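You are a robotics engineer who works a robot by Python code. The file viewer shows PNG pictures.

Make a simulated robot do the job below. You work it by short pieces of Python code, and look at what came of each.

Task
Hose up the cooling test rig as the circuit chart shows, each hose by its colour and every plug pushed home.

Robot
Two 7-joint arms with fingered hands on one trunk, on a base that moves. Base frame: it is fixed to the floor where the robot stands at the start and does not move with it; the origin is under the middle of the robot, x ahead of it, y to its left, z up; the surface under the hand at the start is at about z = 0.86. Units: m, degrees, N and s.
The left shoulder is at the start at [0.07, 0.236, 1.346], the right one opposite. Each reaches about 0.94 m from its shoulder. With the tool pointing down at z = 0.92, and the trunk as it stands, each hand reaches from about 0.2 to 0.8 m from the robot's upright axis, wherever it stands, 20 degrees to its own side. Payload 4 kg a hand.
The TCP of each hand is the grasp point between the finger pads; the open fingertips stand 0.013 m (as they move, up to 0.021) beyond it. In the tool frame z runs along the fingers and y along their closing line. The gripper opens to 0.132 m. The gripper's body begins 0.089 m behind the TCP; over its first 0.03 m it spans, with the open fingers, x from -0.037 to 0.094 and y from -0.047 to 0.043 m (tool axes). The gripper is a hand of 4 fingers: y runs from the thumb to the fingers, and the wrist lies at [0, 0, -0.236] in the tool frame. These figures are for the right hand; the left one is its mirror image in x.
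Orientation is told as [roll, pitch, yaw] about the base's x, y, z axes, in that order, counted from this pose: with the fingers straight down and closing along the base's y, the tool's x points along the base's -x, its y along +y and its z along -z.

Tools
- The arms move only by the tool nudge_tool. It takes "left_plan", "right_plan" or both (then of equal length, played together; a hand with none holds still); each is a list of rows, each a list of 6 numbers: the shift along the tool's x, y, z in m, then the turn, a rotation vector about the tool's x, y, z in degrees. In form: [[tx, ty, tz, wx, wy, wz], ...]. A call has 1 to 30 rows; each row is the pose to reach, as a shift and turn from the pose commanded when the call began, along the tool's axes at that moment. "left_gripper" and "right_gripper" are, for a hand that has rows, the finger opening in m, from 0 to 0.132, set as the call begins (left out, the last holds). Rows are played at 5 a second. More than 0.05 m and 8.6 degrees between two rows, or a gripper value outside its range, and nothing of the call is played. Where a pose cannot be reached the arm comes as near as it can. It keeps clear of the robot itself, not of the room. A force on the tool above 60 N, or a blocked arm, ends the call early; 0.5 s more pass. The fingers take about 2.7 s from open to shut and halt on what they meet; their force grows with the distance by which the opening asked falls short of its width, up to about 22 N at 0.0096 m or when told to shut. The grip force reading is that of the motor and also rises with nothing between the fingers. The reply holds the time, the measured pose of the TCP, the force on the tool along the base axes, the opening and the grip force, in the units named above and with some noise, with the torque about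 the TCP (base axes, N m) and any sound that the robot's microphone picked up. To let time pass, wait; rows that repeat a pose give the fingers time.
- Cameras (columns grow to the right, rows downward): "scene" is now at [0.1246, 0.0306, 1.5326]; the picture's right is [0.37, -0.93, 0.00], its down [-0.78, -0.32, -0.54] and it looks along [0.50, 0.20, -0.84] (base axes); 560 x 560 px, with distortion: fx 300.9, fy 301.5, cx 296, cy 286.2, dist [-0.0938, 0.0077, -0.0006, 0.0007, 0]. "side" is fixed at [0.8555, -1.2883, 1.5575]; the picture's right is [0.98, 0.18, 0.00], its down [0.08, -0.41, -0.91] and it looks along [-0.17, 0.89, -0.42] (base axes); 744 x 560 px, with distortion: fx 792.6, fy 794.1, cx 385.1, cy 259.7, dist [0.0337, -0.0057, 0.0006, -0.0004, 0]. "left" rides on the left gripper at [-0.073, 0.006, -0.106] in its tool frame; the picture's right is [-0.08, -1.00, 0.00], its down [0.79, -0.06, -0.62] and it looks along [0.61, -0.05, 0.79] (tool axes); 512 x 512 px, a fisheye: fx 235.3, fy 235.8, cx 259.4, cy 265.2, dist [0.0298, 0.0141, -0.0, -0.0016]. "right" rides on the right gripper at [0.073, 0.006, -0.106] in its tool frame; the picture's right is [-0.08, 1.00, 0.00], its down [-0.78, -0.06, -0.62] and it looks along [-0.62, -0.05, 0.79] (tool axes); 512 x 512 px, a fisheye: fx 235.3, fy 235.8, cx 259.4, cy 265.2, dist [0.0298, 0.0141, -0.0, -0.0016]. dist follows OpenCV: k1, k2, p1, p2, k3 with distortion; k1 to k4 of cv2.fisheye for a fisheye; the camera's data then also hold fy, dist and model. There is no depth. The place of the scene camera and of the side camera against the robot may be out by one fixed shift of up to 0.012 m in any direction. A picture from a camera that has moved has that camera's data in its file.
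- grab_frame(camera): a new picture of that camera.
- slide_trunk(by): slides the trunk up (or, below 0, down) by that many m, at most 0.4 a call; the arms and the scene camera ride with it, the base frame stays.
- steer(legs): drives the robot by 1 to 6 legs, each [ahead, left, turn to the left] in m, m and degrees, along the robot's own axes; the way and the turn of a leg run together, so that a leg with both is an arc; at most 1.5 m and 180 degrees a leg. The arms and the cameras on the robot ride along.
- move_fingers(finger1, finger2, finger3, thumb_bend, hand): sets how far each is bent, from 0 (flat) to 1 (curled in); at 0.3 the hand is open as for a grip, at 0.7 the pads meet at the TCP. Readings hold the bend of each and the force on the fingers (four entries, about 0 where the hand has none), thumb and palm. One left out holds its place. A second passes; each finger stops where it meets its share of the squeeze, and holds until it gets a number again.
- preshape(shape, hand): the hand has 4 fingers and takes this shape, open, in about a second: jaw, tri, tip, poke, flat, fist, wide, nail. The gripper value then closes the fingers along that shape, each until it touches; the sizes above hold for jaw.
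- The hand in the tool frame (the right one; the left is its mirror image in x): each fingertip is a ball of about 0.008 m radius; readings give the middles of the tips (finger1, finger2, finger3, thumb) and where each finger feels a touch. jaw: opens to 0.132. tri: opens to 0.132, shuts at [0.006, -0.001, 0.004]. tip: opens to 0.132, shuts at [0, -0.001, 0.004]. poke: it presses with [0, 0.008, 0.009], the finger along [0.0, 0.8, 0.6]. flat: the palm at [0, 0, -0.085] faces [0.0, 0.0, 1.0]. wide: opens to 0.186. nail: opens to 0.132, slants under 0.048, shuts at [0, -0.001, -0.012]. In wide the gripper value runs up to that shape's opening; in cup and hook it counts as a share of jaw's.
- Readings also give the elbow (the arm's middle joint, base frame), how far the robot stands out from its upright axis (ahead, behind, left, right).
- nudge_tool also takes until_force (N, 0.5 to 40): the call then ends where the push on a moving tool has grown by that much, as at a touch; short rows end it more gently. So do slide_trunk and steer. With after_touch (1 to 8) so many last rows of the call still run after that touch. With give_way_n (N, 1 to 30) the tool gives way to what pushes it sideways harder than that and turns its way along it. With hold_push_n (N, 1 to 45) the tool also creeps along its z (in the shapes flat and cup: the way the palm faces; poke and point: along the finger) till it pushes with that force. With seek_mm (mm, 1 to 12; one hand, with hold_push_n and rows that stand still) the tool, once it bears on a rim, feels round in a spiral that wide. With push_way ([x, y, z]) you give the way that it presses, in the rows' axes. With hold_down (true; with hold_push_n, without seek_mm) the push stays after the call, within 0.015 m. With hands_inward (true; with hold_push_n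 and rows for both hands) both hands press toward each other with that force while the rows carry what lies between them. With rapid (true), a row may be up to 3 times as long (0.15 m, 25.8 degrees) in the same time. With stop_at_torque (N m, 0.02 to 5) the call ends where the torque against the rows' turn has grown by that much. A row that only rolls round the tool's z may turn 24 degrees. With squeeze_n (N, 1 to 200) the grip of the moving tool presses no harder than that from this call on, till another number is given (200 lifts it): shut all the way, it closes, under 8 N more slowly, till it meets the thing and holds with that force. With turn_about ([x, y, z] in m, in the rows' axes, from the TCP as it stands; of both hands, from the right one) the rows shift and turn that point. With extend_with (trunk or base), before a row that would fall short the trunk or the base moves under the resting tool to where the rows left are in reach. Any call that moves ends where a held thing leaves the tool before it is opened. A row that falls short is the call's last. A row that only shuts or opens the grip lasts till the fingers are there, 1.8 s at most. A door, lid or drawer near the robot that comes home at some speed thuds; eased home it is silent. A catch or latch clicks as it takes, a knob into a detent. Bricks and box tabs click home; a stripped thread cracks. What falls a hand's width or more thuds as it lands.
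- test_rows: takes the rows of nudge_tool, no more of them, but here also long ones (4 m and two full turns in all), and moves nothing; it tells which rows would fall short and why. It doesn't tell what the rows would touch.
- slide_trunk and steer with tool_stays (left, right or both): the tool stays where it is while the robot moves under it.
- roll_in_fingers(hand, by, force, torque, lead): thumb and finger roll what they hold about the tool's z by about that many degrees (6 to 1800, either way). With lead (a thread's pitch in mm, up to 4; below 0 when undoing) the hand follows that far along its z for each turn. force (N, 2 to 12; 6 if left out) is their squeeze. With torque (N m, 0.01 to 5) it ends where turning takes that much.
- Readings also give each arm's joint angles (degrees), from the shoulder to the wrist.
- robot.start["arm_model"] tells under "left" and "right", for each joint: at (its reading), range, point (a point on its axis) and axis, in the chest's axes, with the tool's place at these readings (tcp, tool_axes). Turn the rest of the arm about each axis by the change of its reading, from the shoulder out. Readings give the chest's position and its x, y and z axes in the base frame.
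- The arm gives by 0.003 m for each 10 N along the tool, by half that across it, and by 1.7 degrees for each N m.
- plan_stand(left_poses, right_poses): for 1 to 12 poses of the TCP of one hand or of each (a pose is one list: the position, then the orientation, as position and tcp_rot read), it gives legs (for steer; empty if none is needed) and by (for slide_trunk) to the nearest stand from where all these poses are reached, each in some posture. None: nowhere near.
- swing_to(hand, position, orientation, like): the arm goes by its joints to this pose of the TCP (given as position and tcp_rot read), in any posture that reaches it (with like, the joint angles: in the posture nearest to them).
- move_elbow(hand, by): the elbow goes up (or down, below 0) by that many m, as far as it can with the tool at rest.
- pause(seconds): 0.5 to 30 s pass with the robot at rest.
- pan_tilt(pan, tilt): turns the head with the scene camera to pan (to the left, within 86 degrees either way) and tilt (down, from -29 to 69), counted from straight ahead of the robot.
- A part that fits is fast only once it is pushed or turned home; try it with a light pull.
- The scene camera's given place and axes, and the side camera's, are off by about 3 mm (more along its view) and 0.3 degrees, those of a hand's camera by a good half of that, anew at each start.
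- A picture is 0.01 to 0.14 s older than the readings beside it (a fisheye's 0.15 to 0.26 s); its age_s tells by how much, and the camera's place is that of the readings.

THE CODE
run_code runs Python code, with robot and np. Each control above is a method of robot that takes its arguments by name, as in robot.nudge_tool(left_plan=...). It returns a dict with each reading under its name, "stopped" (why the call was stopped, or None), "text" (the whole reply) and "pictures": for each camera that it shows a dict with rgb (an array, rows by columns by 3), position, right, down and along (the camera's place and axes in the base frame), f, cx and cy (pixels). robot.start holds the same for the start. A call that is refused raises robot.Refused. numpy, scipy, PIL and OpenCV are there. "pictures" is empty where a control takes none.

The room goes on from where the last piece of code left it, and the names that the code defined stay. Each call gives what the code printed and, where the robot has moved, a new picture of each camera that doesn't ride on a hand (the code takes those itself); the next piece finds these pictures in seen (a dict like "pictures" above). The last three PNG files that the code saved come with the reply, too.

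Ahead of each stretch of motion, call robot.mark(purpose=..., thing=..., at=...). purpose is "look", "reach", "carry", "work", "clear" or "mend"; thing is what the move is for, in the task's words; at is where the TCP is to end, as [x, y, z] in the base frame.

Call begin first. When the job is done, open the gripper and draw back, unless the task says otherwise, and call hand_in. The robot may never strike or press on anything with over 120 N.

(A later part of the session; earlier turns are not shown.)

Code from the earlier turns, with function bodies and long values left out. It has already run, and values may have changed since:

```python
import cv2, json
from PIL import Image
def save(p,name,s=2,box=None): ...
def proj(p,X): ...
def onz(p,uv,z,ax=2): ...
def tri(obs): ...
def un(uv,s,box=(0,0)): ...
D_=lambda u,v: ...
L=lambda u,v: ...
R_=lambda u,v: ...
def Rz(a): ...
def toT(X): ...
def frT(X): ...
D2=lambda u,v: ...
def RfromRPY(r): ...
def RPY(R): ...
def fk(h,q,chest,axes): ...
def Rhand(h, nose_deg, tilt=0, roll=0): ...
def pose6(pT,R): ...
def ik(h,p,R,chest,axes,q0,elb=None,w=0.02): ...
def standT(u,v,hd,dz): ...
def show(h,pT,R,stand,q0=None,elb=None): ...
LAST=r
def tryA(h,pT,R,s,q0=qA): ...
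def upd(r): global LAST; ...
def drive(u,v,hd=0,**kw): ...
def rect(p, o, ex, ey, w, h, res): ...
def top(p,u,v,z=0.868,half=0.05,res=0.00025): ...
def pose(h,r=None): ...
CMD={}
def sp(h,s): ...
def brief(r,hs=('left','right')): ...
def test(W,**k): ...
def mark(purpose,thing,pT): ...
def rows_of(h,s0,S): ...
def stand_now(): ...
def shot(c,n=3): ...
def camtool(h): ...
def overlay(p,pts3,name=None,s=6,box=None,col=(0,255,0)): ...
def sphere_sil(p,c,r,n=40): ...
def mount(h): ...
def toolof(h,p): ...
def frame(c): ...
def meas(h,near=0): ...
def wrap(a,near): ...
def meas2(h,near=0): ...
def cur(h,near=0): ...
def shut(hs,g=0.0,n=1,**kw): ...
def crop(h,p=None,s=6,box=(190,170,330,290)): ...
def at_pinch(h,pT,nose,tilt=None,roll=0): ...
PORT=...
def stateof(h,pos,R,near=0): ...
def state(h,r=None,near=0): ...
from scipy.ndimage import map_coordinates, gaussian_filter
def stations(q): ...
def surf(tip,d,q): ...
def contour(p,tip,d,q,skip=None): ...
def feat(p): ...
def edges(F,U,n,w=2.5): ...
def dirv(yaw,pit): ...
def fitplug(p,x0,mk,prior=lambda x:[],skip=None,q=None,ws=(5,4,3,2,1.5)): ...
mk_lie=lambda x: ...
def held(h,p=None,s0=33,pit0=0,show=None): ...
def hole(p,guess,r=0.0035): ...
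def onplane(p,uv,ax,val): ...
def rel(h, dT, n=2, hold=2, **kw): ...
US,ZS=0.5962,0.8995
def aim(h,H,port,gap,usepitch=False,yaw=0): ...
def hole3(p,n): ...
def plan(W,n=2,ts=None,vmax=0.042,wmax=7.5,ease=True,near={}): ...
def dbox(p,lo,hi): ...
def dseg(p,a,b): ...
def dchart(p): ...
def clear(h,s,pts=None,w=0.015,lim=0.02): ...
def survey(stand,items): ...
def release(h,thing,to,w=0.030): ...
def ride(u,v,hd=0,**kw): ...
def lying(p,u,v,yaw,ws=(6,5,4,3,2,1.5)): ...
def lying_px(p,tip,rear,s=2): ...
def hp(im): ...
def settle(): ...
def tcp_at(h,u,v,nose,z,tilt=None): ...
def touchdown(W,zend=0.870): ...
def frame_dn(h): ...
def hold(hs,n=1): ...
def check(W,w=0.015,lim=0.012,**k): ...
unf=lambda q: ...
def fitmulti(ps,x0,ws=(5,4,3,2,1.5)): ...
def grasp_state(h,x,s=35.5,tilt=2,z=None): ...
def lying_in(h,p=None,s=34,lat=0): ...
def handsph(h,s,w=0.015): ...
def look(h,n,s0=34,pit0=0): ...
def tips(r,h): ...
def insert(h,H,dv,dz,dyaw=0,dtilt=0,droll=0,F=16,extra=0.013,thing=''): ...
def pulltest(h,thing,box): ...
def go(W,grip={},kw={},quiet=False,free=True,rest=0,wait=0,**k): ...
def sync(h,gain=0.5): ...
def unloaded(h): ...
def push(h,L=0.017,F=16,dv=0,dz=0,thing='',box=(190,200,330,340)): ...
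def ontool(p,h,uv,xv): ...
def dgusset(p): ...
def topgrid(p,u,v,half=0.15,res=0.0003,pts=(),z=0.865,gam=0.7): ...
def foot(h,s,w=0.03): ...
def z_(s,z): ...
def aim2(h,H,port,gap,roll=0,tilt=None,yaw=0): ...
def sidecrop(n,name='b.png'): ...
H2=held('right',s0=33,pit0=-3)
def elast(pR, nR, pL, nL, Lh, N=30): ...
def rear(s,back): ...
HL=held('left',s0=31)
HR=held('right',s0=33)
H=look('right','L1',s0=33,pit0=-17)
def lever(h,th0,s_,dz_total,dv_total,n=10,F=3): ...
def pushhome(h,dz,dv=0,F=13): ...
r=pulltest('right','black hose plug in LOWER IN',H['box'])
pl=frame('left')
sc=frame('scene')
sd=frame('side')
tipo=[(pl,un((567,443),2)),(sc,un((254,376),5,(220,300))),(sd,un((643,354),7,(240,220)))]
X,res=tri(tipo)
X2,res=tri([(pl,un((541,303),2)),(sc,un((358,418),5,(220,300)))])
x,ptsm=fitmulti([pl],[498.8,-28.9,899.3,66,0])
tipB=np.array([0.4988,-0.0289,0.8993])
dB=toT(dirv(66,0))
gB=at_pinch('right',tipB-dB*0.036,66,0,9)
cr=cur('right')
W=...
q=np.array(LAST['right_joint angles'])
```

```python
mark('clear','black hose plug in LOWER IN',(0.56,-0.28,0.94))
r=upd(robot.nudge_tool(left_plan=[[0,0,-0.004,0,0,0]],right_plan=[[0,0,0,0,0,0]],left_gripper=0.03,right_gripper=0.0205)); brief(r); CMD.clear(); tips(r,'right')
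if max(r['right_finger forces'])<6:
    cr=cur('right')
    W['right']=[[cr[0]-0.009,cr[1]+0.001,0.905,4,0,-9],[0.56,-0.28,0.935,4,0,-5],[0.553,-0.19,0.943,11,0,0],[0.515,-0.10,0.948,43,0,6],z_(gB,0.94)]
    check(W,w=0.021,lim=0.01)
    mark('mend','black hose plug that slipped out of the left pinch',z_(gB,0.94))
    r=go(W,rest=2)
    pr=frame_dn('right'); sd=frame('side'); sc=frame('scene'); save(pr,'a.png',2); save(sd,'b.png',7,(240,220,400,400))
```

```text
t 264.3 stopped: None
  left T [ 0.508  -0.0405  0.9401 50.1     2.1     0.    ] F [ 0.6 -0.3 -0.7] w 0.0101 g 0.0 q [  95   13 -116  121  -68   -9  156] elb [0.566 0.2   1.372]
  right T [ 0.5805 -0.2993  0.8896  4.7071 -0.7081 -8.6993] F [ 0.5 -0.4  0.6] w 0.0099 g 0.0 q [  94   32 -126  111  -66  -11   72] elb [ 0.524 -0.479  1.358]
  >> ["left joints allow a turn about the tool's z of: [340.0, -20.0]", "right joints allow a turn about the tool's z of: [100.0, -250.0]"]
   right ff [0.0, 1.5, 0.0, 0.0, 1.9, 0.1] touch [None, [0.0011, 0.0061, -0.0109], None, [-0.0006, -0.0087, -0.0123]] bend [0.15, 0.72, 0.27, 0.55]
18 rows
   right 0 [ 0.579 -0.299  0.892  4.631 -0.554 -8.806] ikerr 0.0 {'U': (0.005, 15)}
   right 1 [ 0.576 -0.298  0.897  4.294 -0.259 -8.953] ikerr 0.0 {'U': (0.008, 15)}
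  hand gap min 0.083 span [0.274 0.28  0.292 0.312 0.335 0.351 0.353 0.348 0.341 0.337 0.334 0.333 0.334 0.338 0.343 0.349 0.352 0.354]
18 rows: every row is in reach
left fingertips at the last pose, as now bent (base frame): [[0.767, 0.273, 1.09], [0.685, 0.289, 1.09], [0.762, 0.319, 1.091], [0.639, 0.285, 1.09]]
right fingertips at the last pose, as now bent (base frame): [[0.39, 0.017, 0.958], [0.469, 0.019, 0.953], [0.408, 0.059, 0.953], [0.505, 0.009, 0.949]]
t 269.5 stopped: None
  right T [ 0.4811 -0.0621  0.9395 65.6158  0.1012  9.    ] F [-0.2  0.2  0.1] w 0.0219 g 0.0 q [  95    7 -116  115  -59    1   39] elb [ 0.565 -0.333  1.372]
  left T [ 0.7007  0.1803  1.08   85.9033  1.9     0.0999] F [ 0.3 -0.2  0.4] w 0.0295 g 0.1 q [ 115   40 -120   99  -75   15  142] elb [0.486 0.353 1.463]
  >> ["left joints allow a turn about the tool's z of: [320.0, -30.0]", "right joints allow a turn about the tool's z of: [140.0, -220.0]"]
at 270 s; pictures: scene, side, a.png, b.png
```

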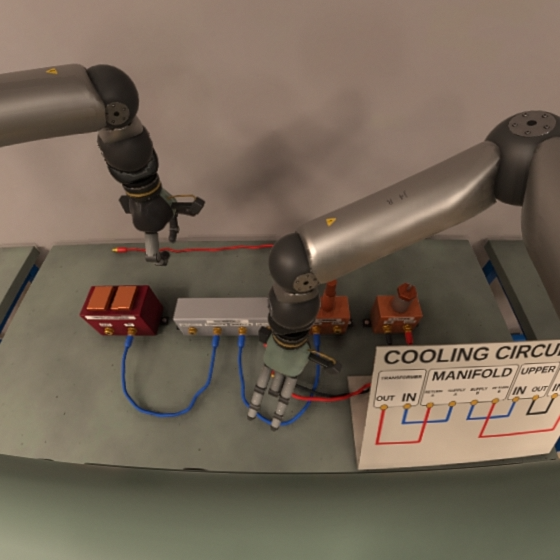

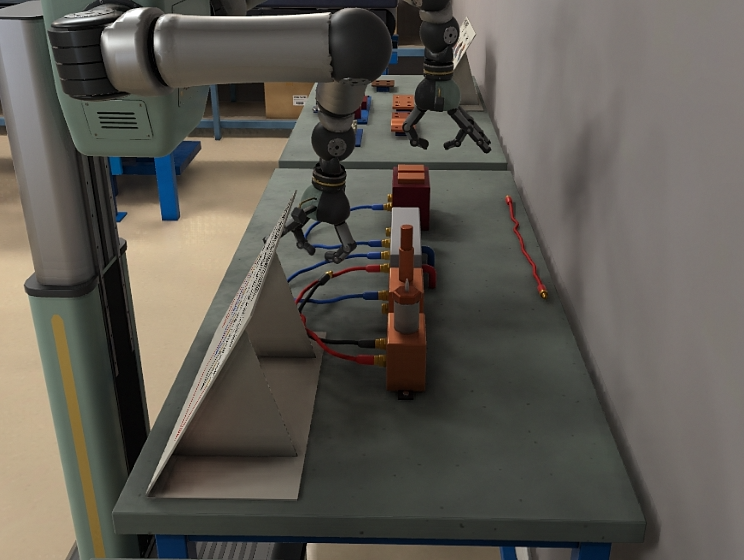

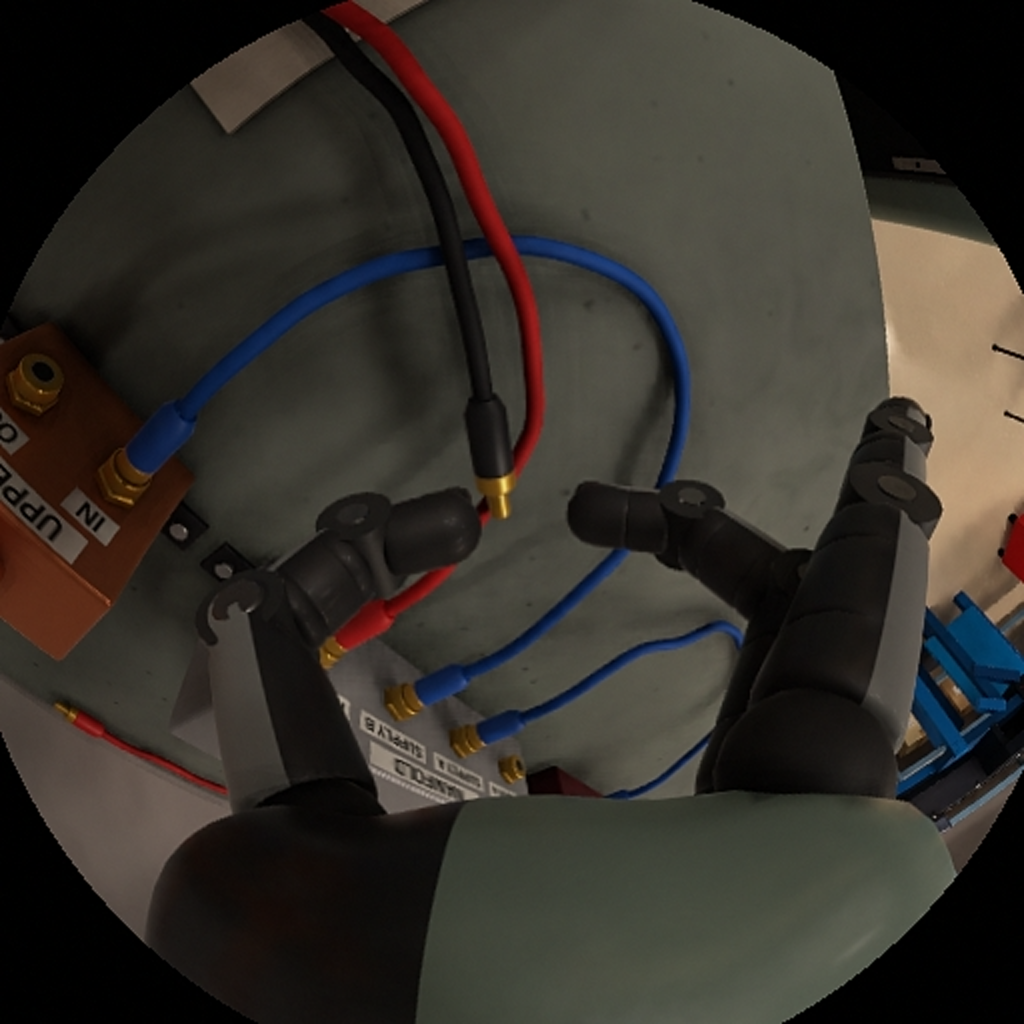

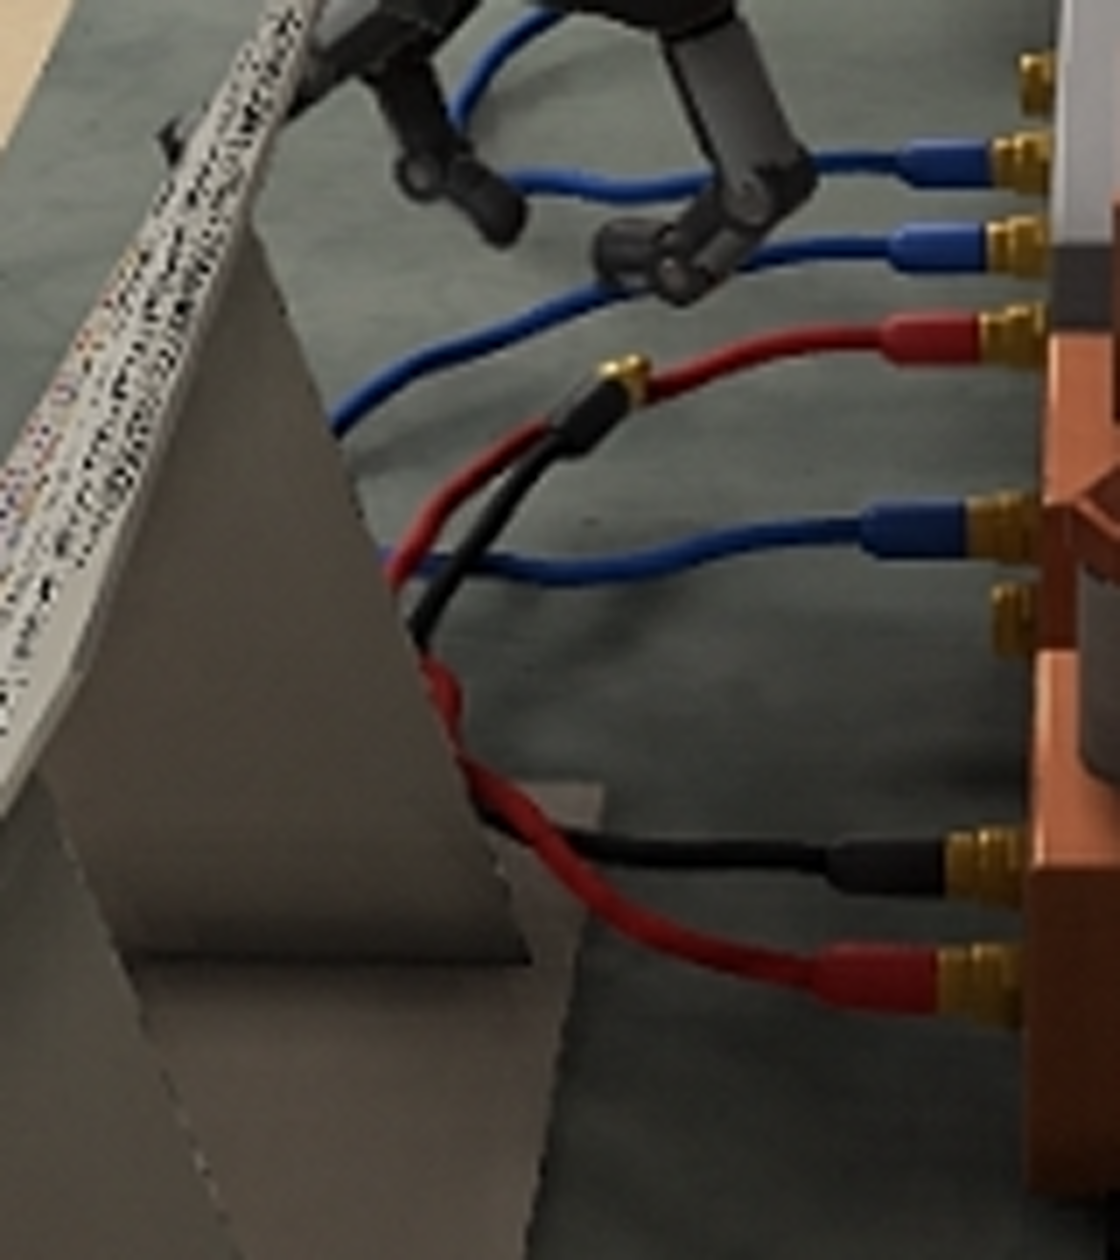

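```python
x,pm=fitmulti([pr],[498.5,-29,897,66.5,5]); print('right only',x.round(1))
x2,pm2=fitmulti([pr,pl],[498.5,-29,897,66.5,5]); print('both',x2.round(1))
B=(240,220)
# side camera against seated plugs: sleeve/collar joint is 7.5 mm before the socket face
for n,uv in [('M4',(979,338)),('U1',(968,530)),('M3',(985,248))]:
    print(n,'side',onplane(sd,un(uv,7,B),1,PORT[n][1]).round(4))
for n,uv in [('M4',(338,645)),('U1',(136,461))]:
    print(n,'right',onplane(pr,un(uv,2),2,ZS).round(4))
tipx=x[:3]*1e-3; dx=toT(dirv(x[3],x[4]))
for s,uv in [(0.002,(640,362)),(0.019,(620,380)),(0.047,(570,437))]:
    print('s',s,'side',onplane(sd,un(uv,7,B),1,(tipx-dx*s)[1]).round(4),'fit',(tipx-dx*s).round(4))
# red hose: points in the right picture, height from the side view
redm=(sd['rgb'][...,0].astype(float)-sd['rgb'][...,1])
for uv in [(533,340),(535,380),(535,420),(527,452),(440,577)]:
    zs=np.arange(0.87,0.91,0.0005); Q=np.array([frT(onplane(pr,un(uv,2),2,z)) for z in zs]); U=proj(sd,Q)
    val=map_coordinates(redm,[U[:,1],U[:,0]],order=1); j=val.argmax(); q=toT(Q[j]); rel_=q-tipx; s=-rel_@dx
    print(uv,q.round(4),round(val[j]),'s',round(s*1e3),'off',((rel_+s*dx)*1e3).round(1))
Image.fromarray(np.hstack([overlay(pr,pm[0]),overlay(pr,pm2[0])])).save('a.png')
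im=np.clip(255*(sd['rgb']/255.)**0.7,0,255).astype(np.uint8); save(im,'b.png',22,(305,262,345,297))
```

```text
right only [499.3 -29.4 894.2  66.8   4.6]
both [499.6 -28.3 892.6  66.1   7.3]
M4 side [ 0.5923 -0.0148  0.9   ]
U1 side [ 0.5935 -0.1292  0.8991]
M3 side [0.5919 0.0456 0.9   ]
M4 right [ 0.6003 -0.014   0.8995]
U1 right [ 0.5974 -0.1354  0.8995]
s 0.002 side [ 0.4996 -0.0313  0.8992] fit [ 0.4985 -0.0313  0.894 ]
s 0.019 side [ 0.4956 -0.0468  0.9011] fit [ 0.4918 -0.0468  0.8926]
s 0.047 side [ 0.4844 -0.0725  0.8964] fit [ 0.4808 -0.0725  0.8904]
(533, 340) [ 0.4549 -0.0816  0.886 ] 58 s 66 off [-18.5   8.2  -2.8]
(535, 380) [ 0.4613 -0.0689  0.888 ] 52 s 52 off [-17.7   7.8  -2. ]
(535, 420) [ 0.4687 -0.0549  0.8875] 46 s 36 off [-16.5   7.4  -3.8]
(527, 452) [ 0.4774 -0.0461  0.89  ] 3 s 24 off [-12.4   5.5  -2.2]
(440, 577) [ 0.5345 -0.0212  0.9   ] 67 s -22 off [ 26.6 -11.8   4.1]
at 270 s; pictures: a.png, b.png
```

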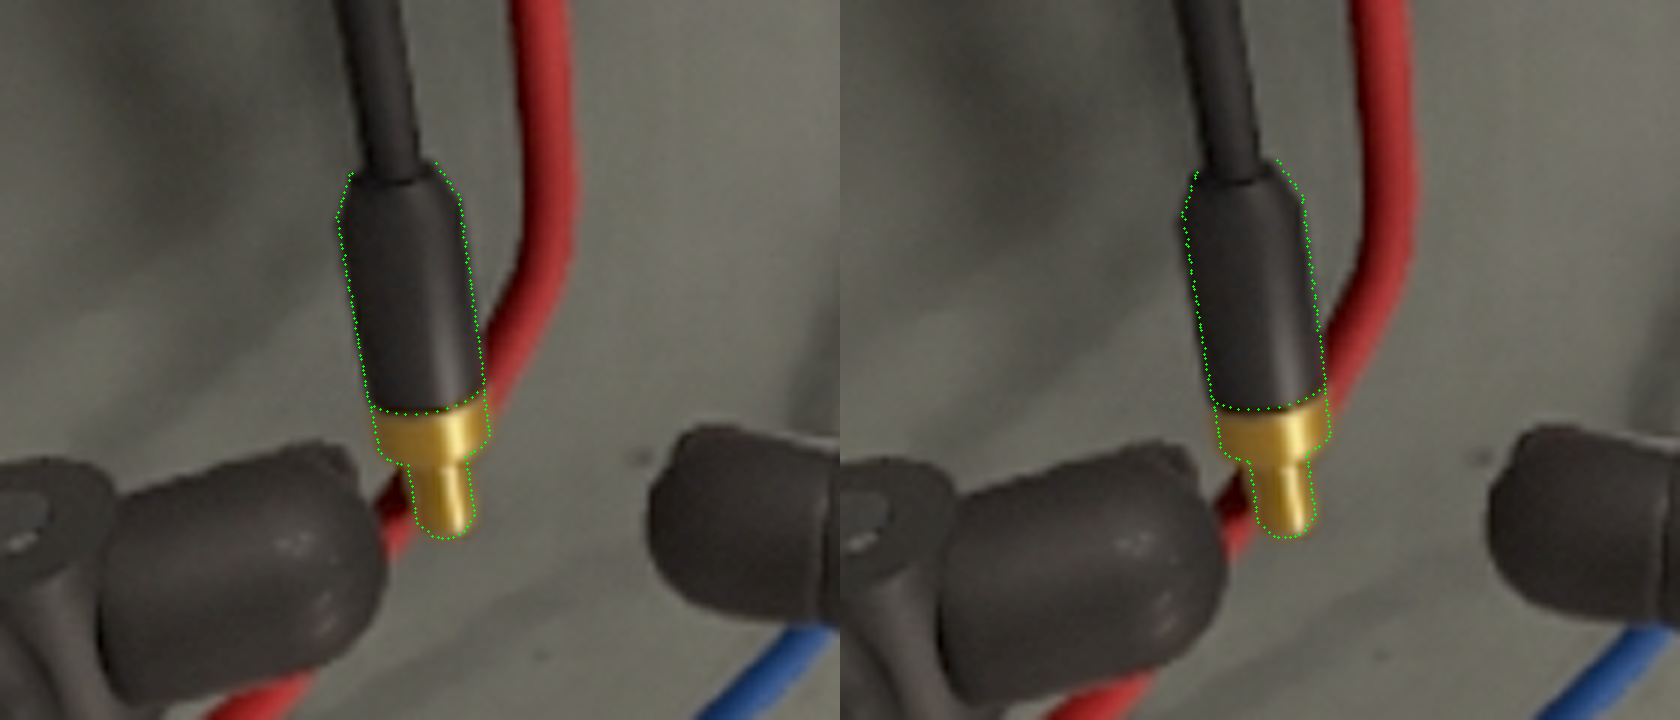

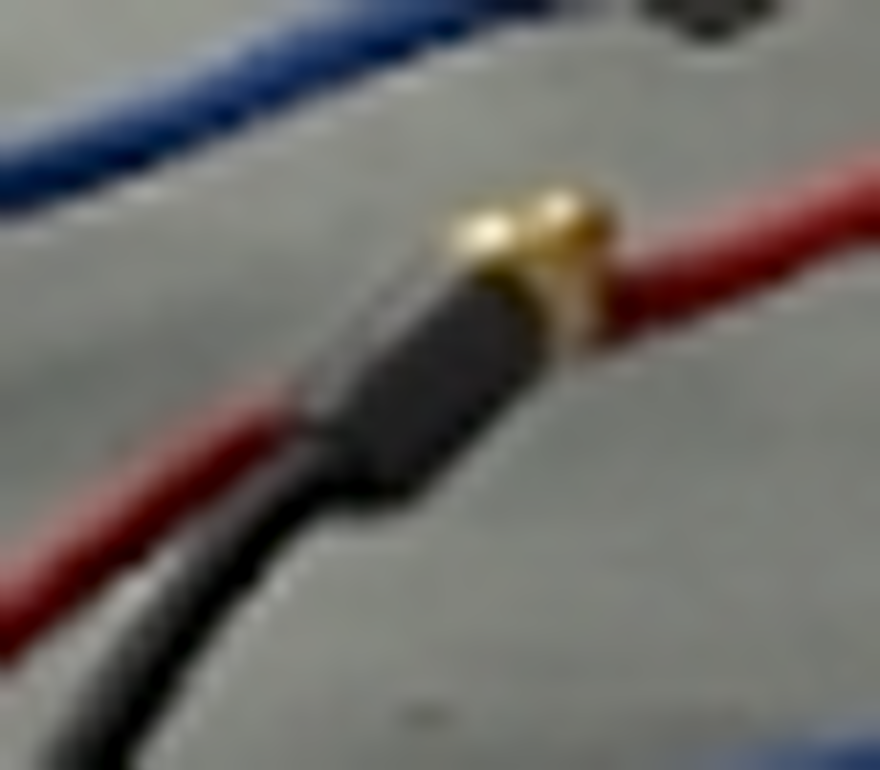

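```python
B2=(305,262)
def tri2(uvh,uvs,p=pr):
    zs=np.arange(0.87,0.92,0.0002); Q=np.array([frT(onplane(p,uvh,2,z)) for z in zs]); U=proj(sd,Q+frT([0.003,0,0]))
    j=np.abs(U[:,1]-uvs[1]).argmin(); return toT(Q[j]).round(4),(U[j]-uvs).round(1)
for nm,s in [('tip',0.002),('collar',0.0175),('rear',0.049)]:
    uvh=proj(pr,frT(tipx-dx*s)); uvs=un({'tip':(570,225),'collar':(520,285),'rear':(340,455)}[nm],22,B2)
    print(nm,tri2(uvh,uvs))
# fingertips in the side view as a check of the hand's height
pos,R=toolof('right',pr)
for k,uv in [(1,(497,215)),(3,(625,252))]:
    t=toT(pos+R@np.array(LAST['right_fingertips'][k])); print(t.round(4),'side',onplane(sd,un(uv,7,B),1,t[1]).round(4))
```

```text
tip (array([ 0.497 , -0.0354,  0.9002]), array([0.6, 0. ]))
collar (array([ 0.4906, -0.0505,  0.9016]), array([-1.2, -0. ]))
rear (array([ 0.479 , -0.0774,  0.8984]), array([-0.5, -0. ]))
[ 0.4659 -0.0541  0.9535] side [ 0.4648 -0.0541  0.9531]
[ 0.502  -0.0701  0.9504] side [ 0.5006 -0.0701  0.95  ]
at 270 s; pictures: none, as the robot has not moved
```

```python
st=np.r_[0,0,0,66.8,2,9]; R=Rhand('right',*st[3:]); st[:3]=np.array([0.4838,-0.0662,0.8995])-toT(R@np.array([0,-0.0012,-0.012])); gB=st; print(gB.round(4))
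mark('mend','regrip the free black hose plug',gB)
r=go({'right':[z_(gB,0.91),gB]},grip={'right':0.028},vmax=0.02,rest=2); tips(r,'right')
pr=frame_dn('right'); sd=frame('side'); Image.fromarray(crop('right',pr,box=(190,200,330,330))).save('a.png')
im=np.clip(255*(sd['rgb']/255.)**0.7,0,255).astype(np.uint8); save(im,'b.png',16,(295,250,355,300))
x,pm=fitmulti([pr],[497.8,-33.6,900.5,66.8,3.5],ws=(4,2,1.5)); pos,R=toolof('right',pr); tH=R.T@(frT(x[:3]*1e-3)-pos); dH=R.T@dirv(x[3],x[4]); ss=tH[0]/dH[0]; print(x.round(1),'s',round(ss*1e3,1),'pin',((tH-ss*dH)*1e3).round(1)); overlay(pr,pm[0],'c.png')
```

```text
[ 0.4812 -0.0646  0.8878 66.8     2.      9.    ]
t 271.0 stopped: None
  right T [ 0.4786 -0.0639  0.8885 66.8753  1.7221  9.1959] F [-0.2 -0.9  0.5] w 0.027 g 0.0 q [  89    7 -120  111  -55   -4   33] elb [ 0.566 -0.337  1.337]
  >> ["right joints allow a turn about the tool's z of: [150.0, -220.0]"]
   !! off command right [-0.0024  0.0018  0.0013  0.0348 -0.2009  0.126 ]
   right ff [0.0, 0.1, 0.0, 0.0, 0.0, 0.0] touch None bend [0.02, 0.67, 0.02, 0.5]
[497.6 -27.8 896.7  66.8   2.1] s 39.8 pin [ 0.  -2.5 -6.5]
at 271 s; pictures: scene, side, a.png, b.png, c.png
```

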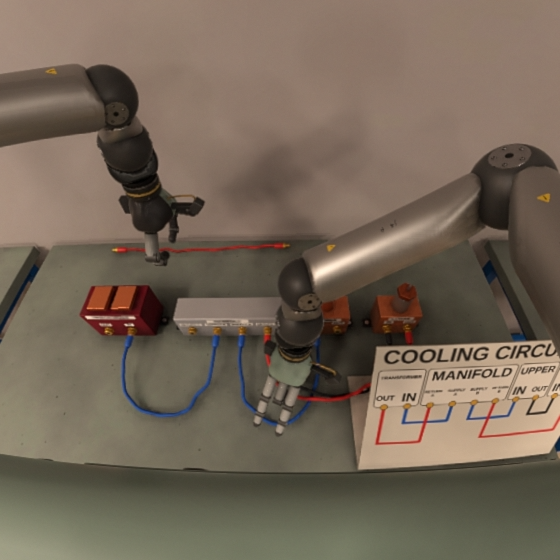

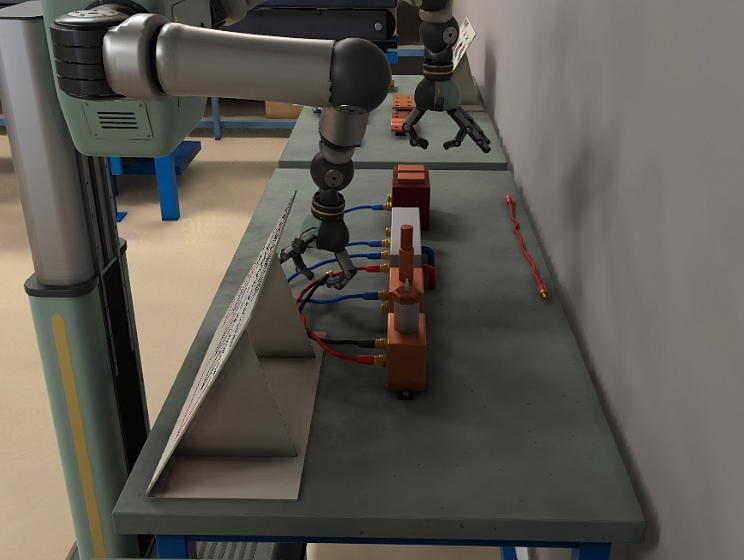

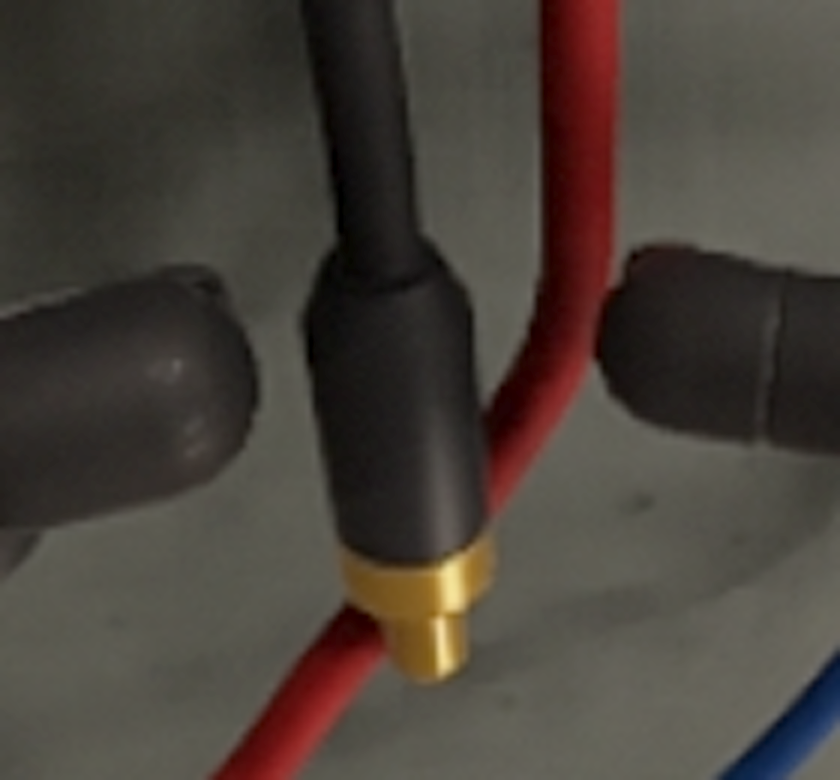

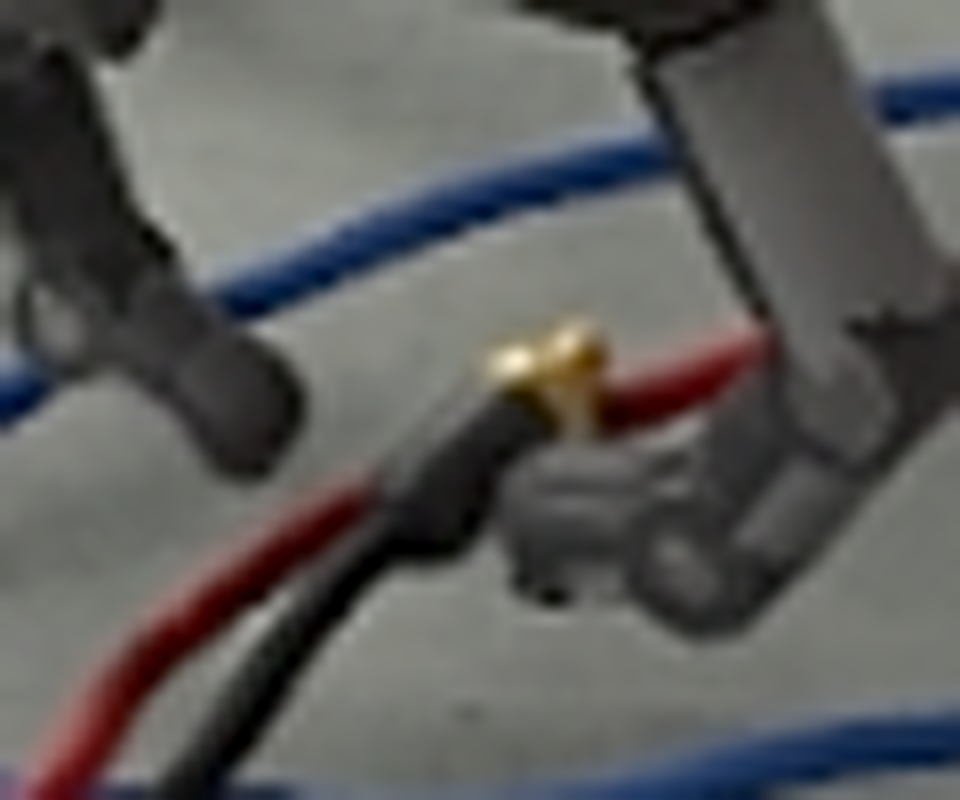

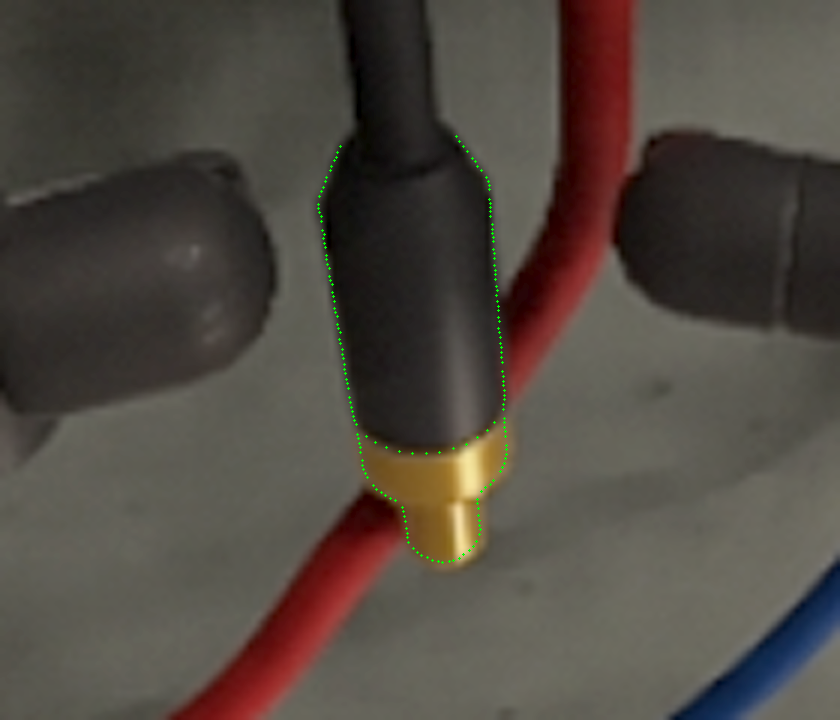

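```python
settle(); brief(LAST,['right'])
pr=frame('right'); sds=[frame('side') for i in range(6)]; sd=dict(sds[0]); sd['rgb']=np.mean([s['rgb'] for s in sds],0)
x,pm=fitmulti([pr],[497.8,-30,898,66.8,3.5],ws=(4,2,1.5)); pos,R=toolof('right',pr); tH=R.T@(frT(x[:3]*1e-3)-pos); dH=R.T@dirv(x[3],x[4]); ss=tH[0]/dH[0]; print(x.round(1),'s',round(ss*1e3,1),'pin',((tH-ss*dH)*1e3).round(1),stateof('right',pos,R,66).round(4))
Image.fromarray(overlay(pr,pm[0],box=(190,200,330,330))).save('a.png')
# draw the hand's fingertips and two height guesses for the plug into the side view
tipsT=[pos+R@np.array(LAST['right_fingertips'][k]) for k in (1,3)]
box=(295,250,355,300); im=cv2.resize(np.clip(255*(sd['rgb'][box[1]:box[3],box[0]:box[2]]/255.)**0.7,0,255).astype(np.uint8),None,fx=16,fy=16,interpolation=cv2.INTER_CUBIC)
def px(X): return tuple(int(round(k)) for k in (proj(sd,X)-box[:2]+.5)*16-.5)
for t,rr in zip(tipsT,(0.008,0.0095)): cv2.circle(im,px(t),int(rr/np.linalg.norm(t-sd['position'])*793*16),(255,255,0),1)
tp=frT(x[:3]*1e-3); d=dirv(x[3],x[4])
for k,col in [(0,(0,255,0)),(0.05,(0,255,255))]:
    for s,rr in [(0.003,0.0035),(0.0175,0.0075),(0.044,0.0075)]:
        X=tp-d*s; X=X+(pr['position']-X)*k; cv2.circle(im,px(X),int(rr/np.linalg.norm(X-sd['position'])*793*16),col,1)
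Image.fromarray(im).save('b.png')
```

```text
t 271.5 stopped: None
  right T [ 0.4787 -0.0641  0.8886 66.8753  1.7221  9.1959] F [ 0.5 -0.1 -1.1] w 0.027 g 0.0 q [  89    7 -120  111  -55   -4   33] elb [ 0.566 -0.337  1.337]
[497.8 -27.  897.1  66.8   2.2] s 40.1 pin [ 0.  -2.4 -6.3] [ 0.479  -0.0623  0.8897 66.8019  1.8531  9.0717]
at 271 s; pictures: scene, side, a.png, b.png
```

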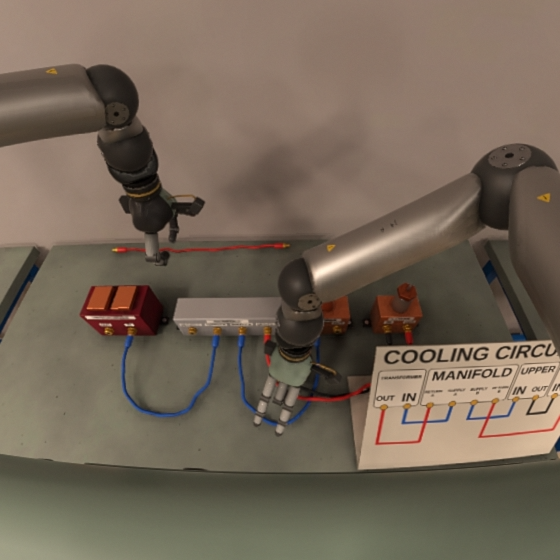

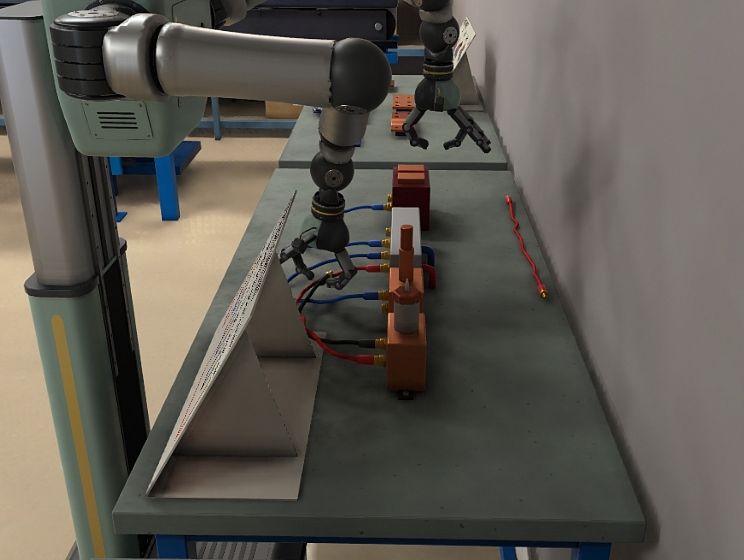

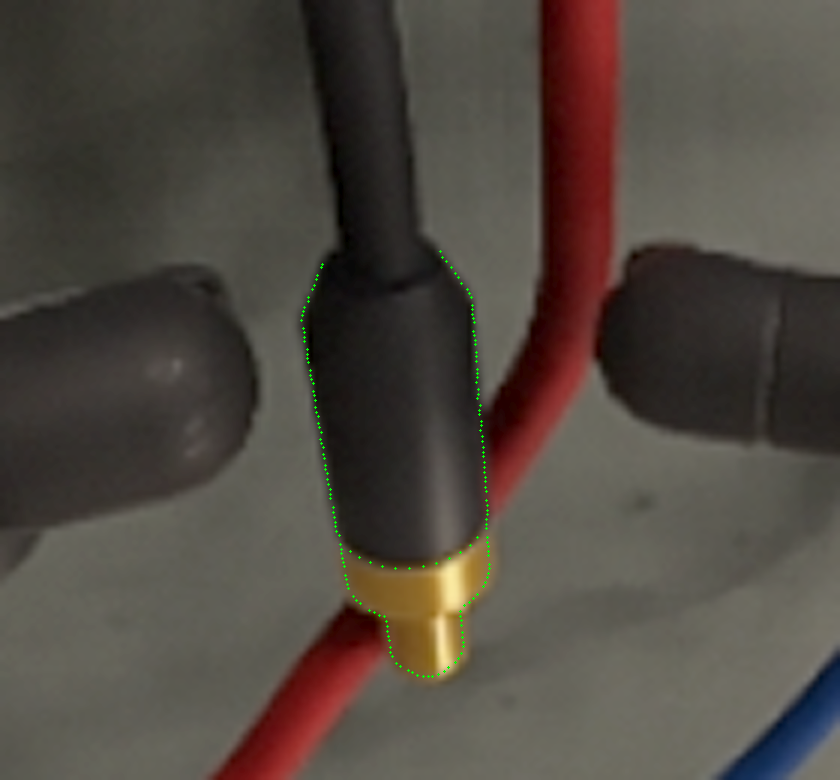

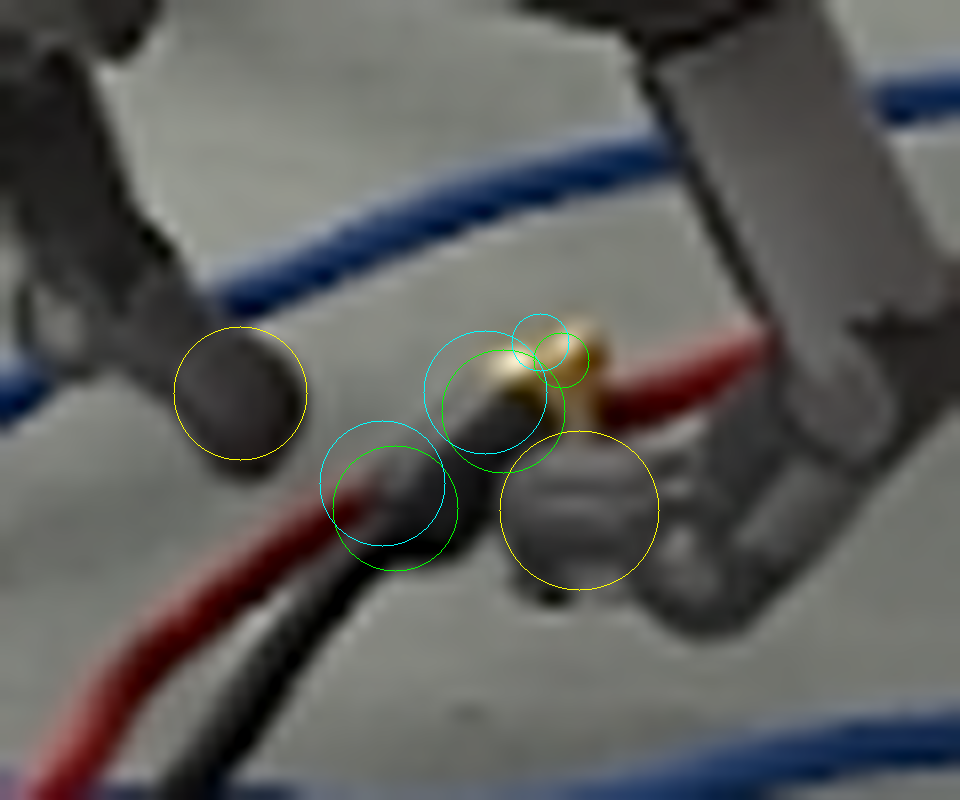

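```python
def freefit(h,p,s0,pit0,skip=(21,44),y0=-1.5,z0=-11):
    pos,R=toolof(h,p); st=stateof(h,pos,R)
    def mk(x):
        d=dirv(x[1],x[2]); return pos+R@np.array([0,x[3]*1e-3,x[4]*1e-3])+d*x[0]*1e-3,d
    x,rms,pts,_=fitplug(p,[s0,st[3],pit0,y0,z0],mk,skip=skip,ws=(4,3,2,1.5,1.5)); return x.round(1),round(rms,2)
print('left black held (touch -12)',freefit('left',HL['p'],31.5,3))
print('right black held (touch -12.5)',freefit('right',HR['p'],33.5,-6))
print('right red held at L2 (touch -13)',freefit('right',H2['p'],36,-2))
print('now, same contour parts',freefit('right',pr,38,3,y0=-2.4,z0=-8),'whole',freefit('right',pr,38,3,skip=None,y0=-2.4,z0=-8))
Image.fromarray(np.hstack([crop('right',HR['p'],box=(220,225,300,320),s=9),crop('right',pr,box=(220,225,300,320),s=9)])).save('a.png')
```

```text
left black held (touch -12) (array([32.6, 53. ,  4.4, -1.7, -6.9]), np.float64(0.31))
right black held (touch -12.5) (array([34.6, -7.1, -5.1, -0.5, -9.9]), np.float64(0.5))
right red held at L2 (touch -13) (array([ 36.1,  -5.6,  -2.3,  -0.8, -12.1]), np.float64(0.51))
now, same contour parts (array([41. , 66.7,  3.6, -2.6, -4.9]), np.float64(0.44)) whole (array([40.2, 66.9,  2.7, -2.4, -6.2]), np.float64(0.42))
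at 271 s; pictures: a.png
```

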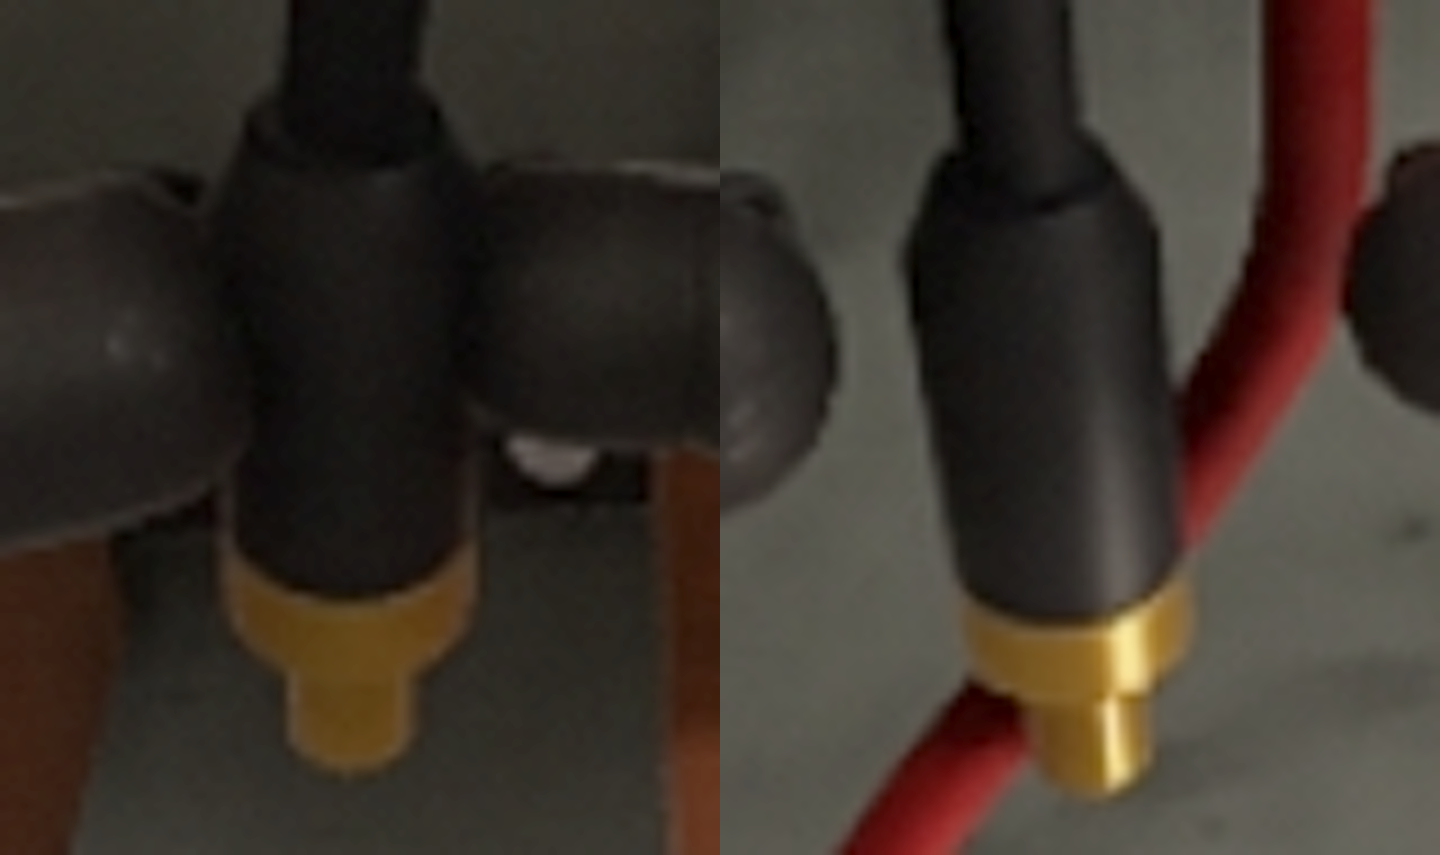

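```python
rows=[[-0.0025,-0.0008,0.0025,0,0,0]]*2
r=upd(robot.nudge_tool(right_plan=rows)); 
r=upd(robot.nudge_tool(right_plan=[[0,0,0,0,0,0]]*2,right_gripper=0.0,squeeze_n=4)); CMD.pop('right',None); brief(r,['right']); tips(r,'right'); print(r['right_fingertips'])
Image.fromarray(crop('right',box=(190,200,330,330))).save('a.png')
sd=frame('side'); save(np.clip(255*(sd['rgb']/255.)**0.7,0,255).astype(np.uint8),'b.png',16,(295,250,355,300))
```

```text
t 274.0 stopped: None
  right T [ 0.4802 -0.0608  0.8868 66.8753  1.7221  9.1959] F [-0.2  0.2  0.8] w 0.0087 g 3.7 q [  89    7 -120  110  -55   -4   33] elb [ 0.563 -0.334  1.334]
  >> ["right joints allow a turn about the tool's z of: [150.0, -220.0]"]
   right ff [0.0, 3.0, 0.1, 0.1, 3.1, 0.0] touch [None, [0.0, 0.005, -0.0078], None, [0.0, -0.008, -0.0091]] bend [0.12, 0.73, 0.14, 0.56]
[[0.0233, 0.0909, -0.0034], [-0.0001, 0.011, -0.0106], [-0.0224, 0.0897, -0.0032], [0.0, -0.0162, -0.0117]]
at 274 s; pictures: scene, side, a.png, b.png
```

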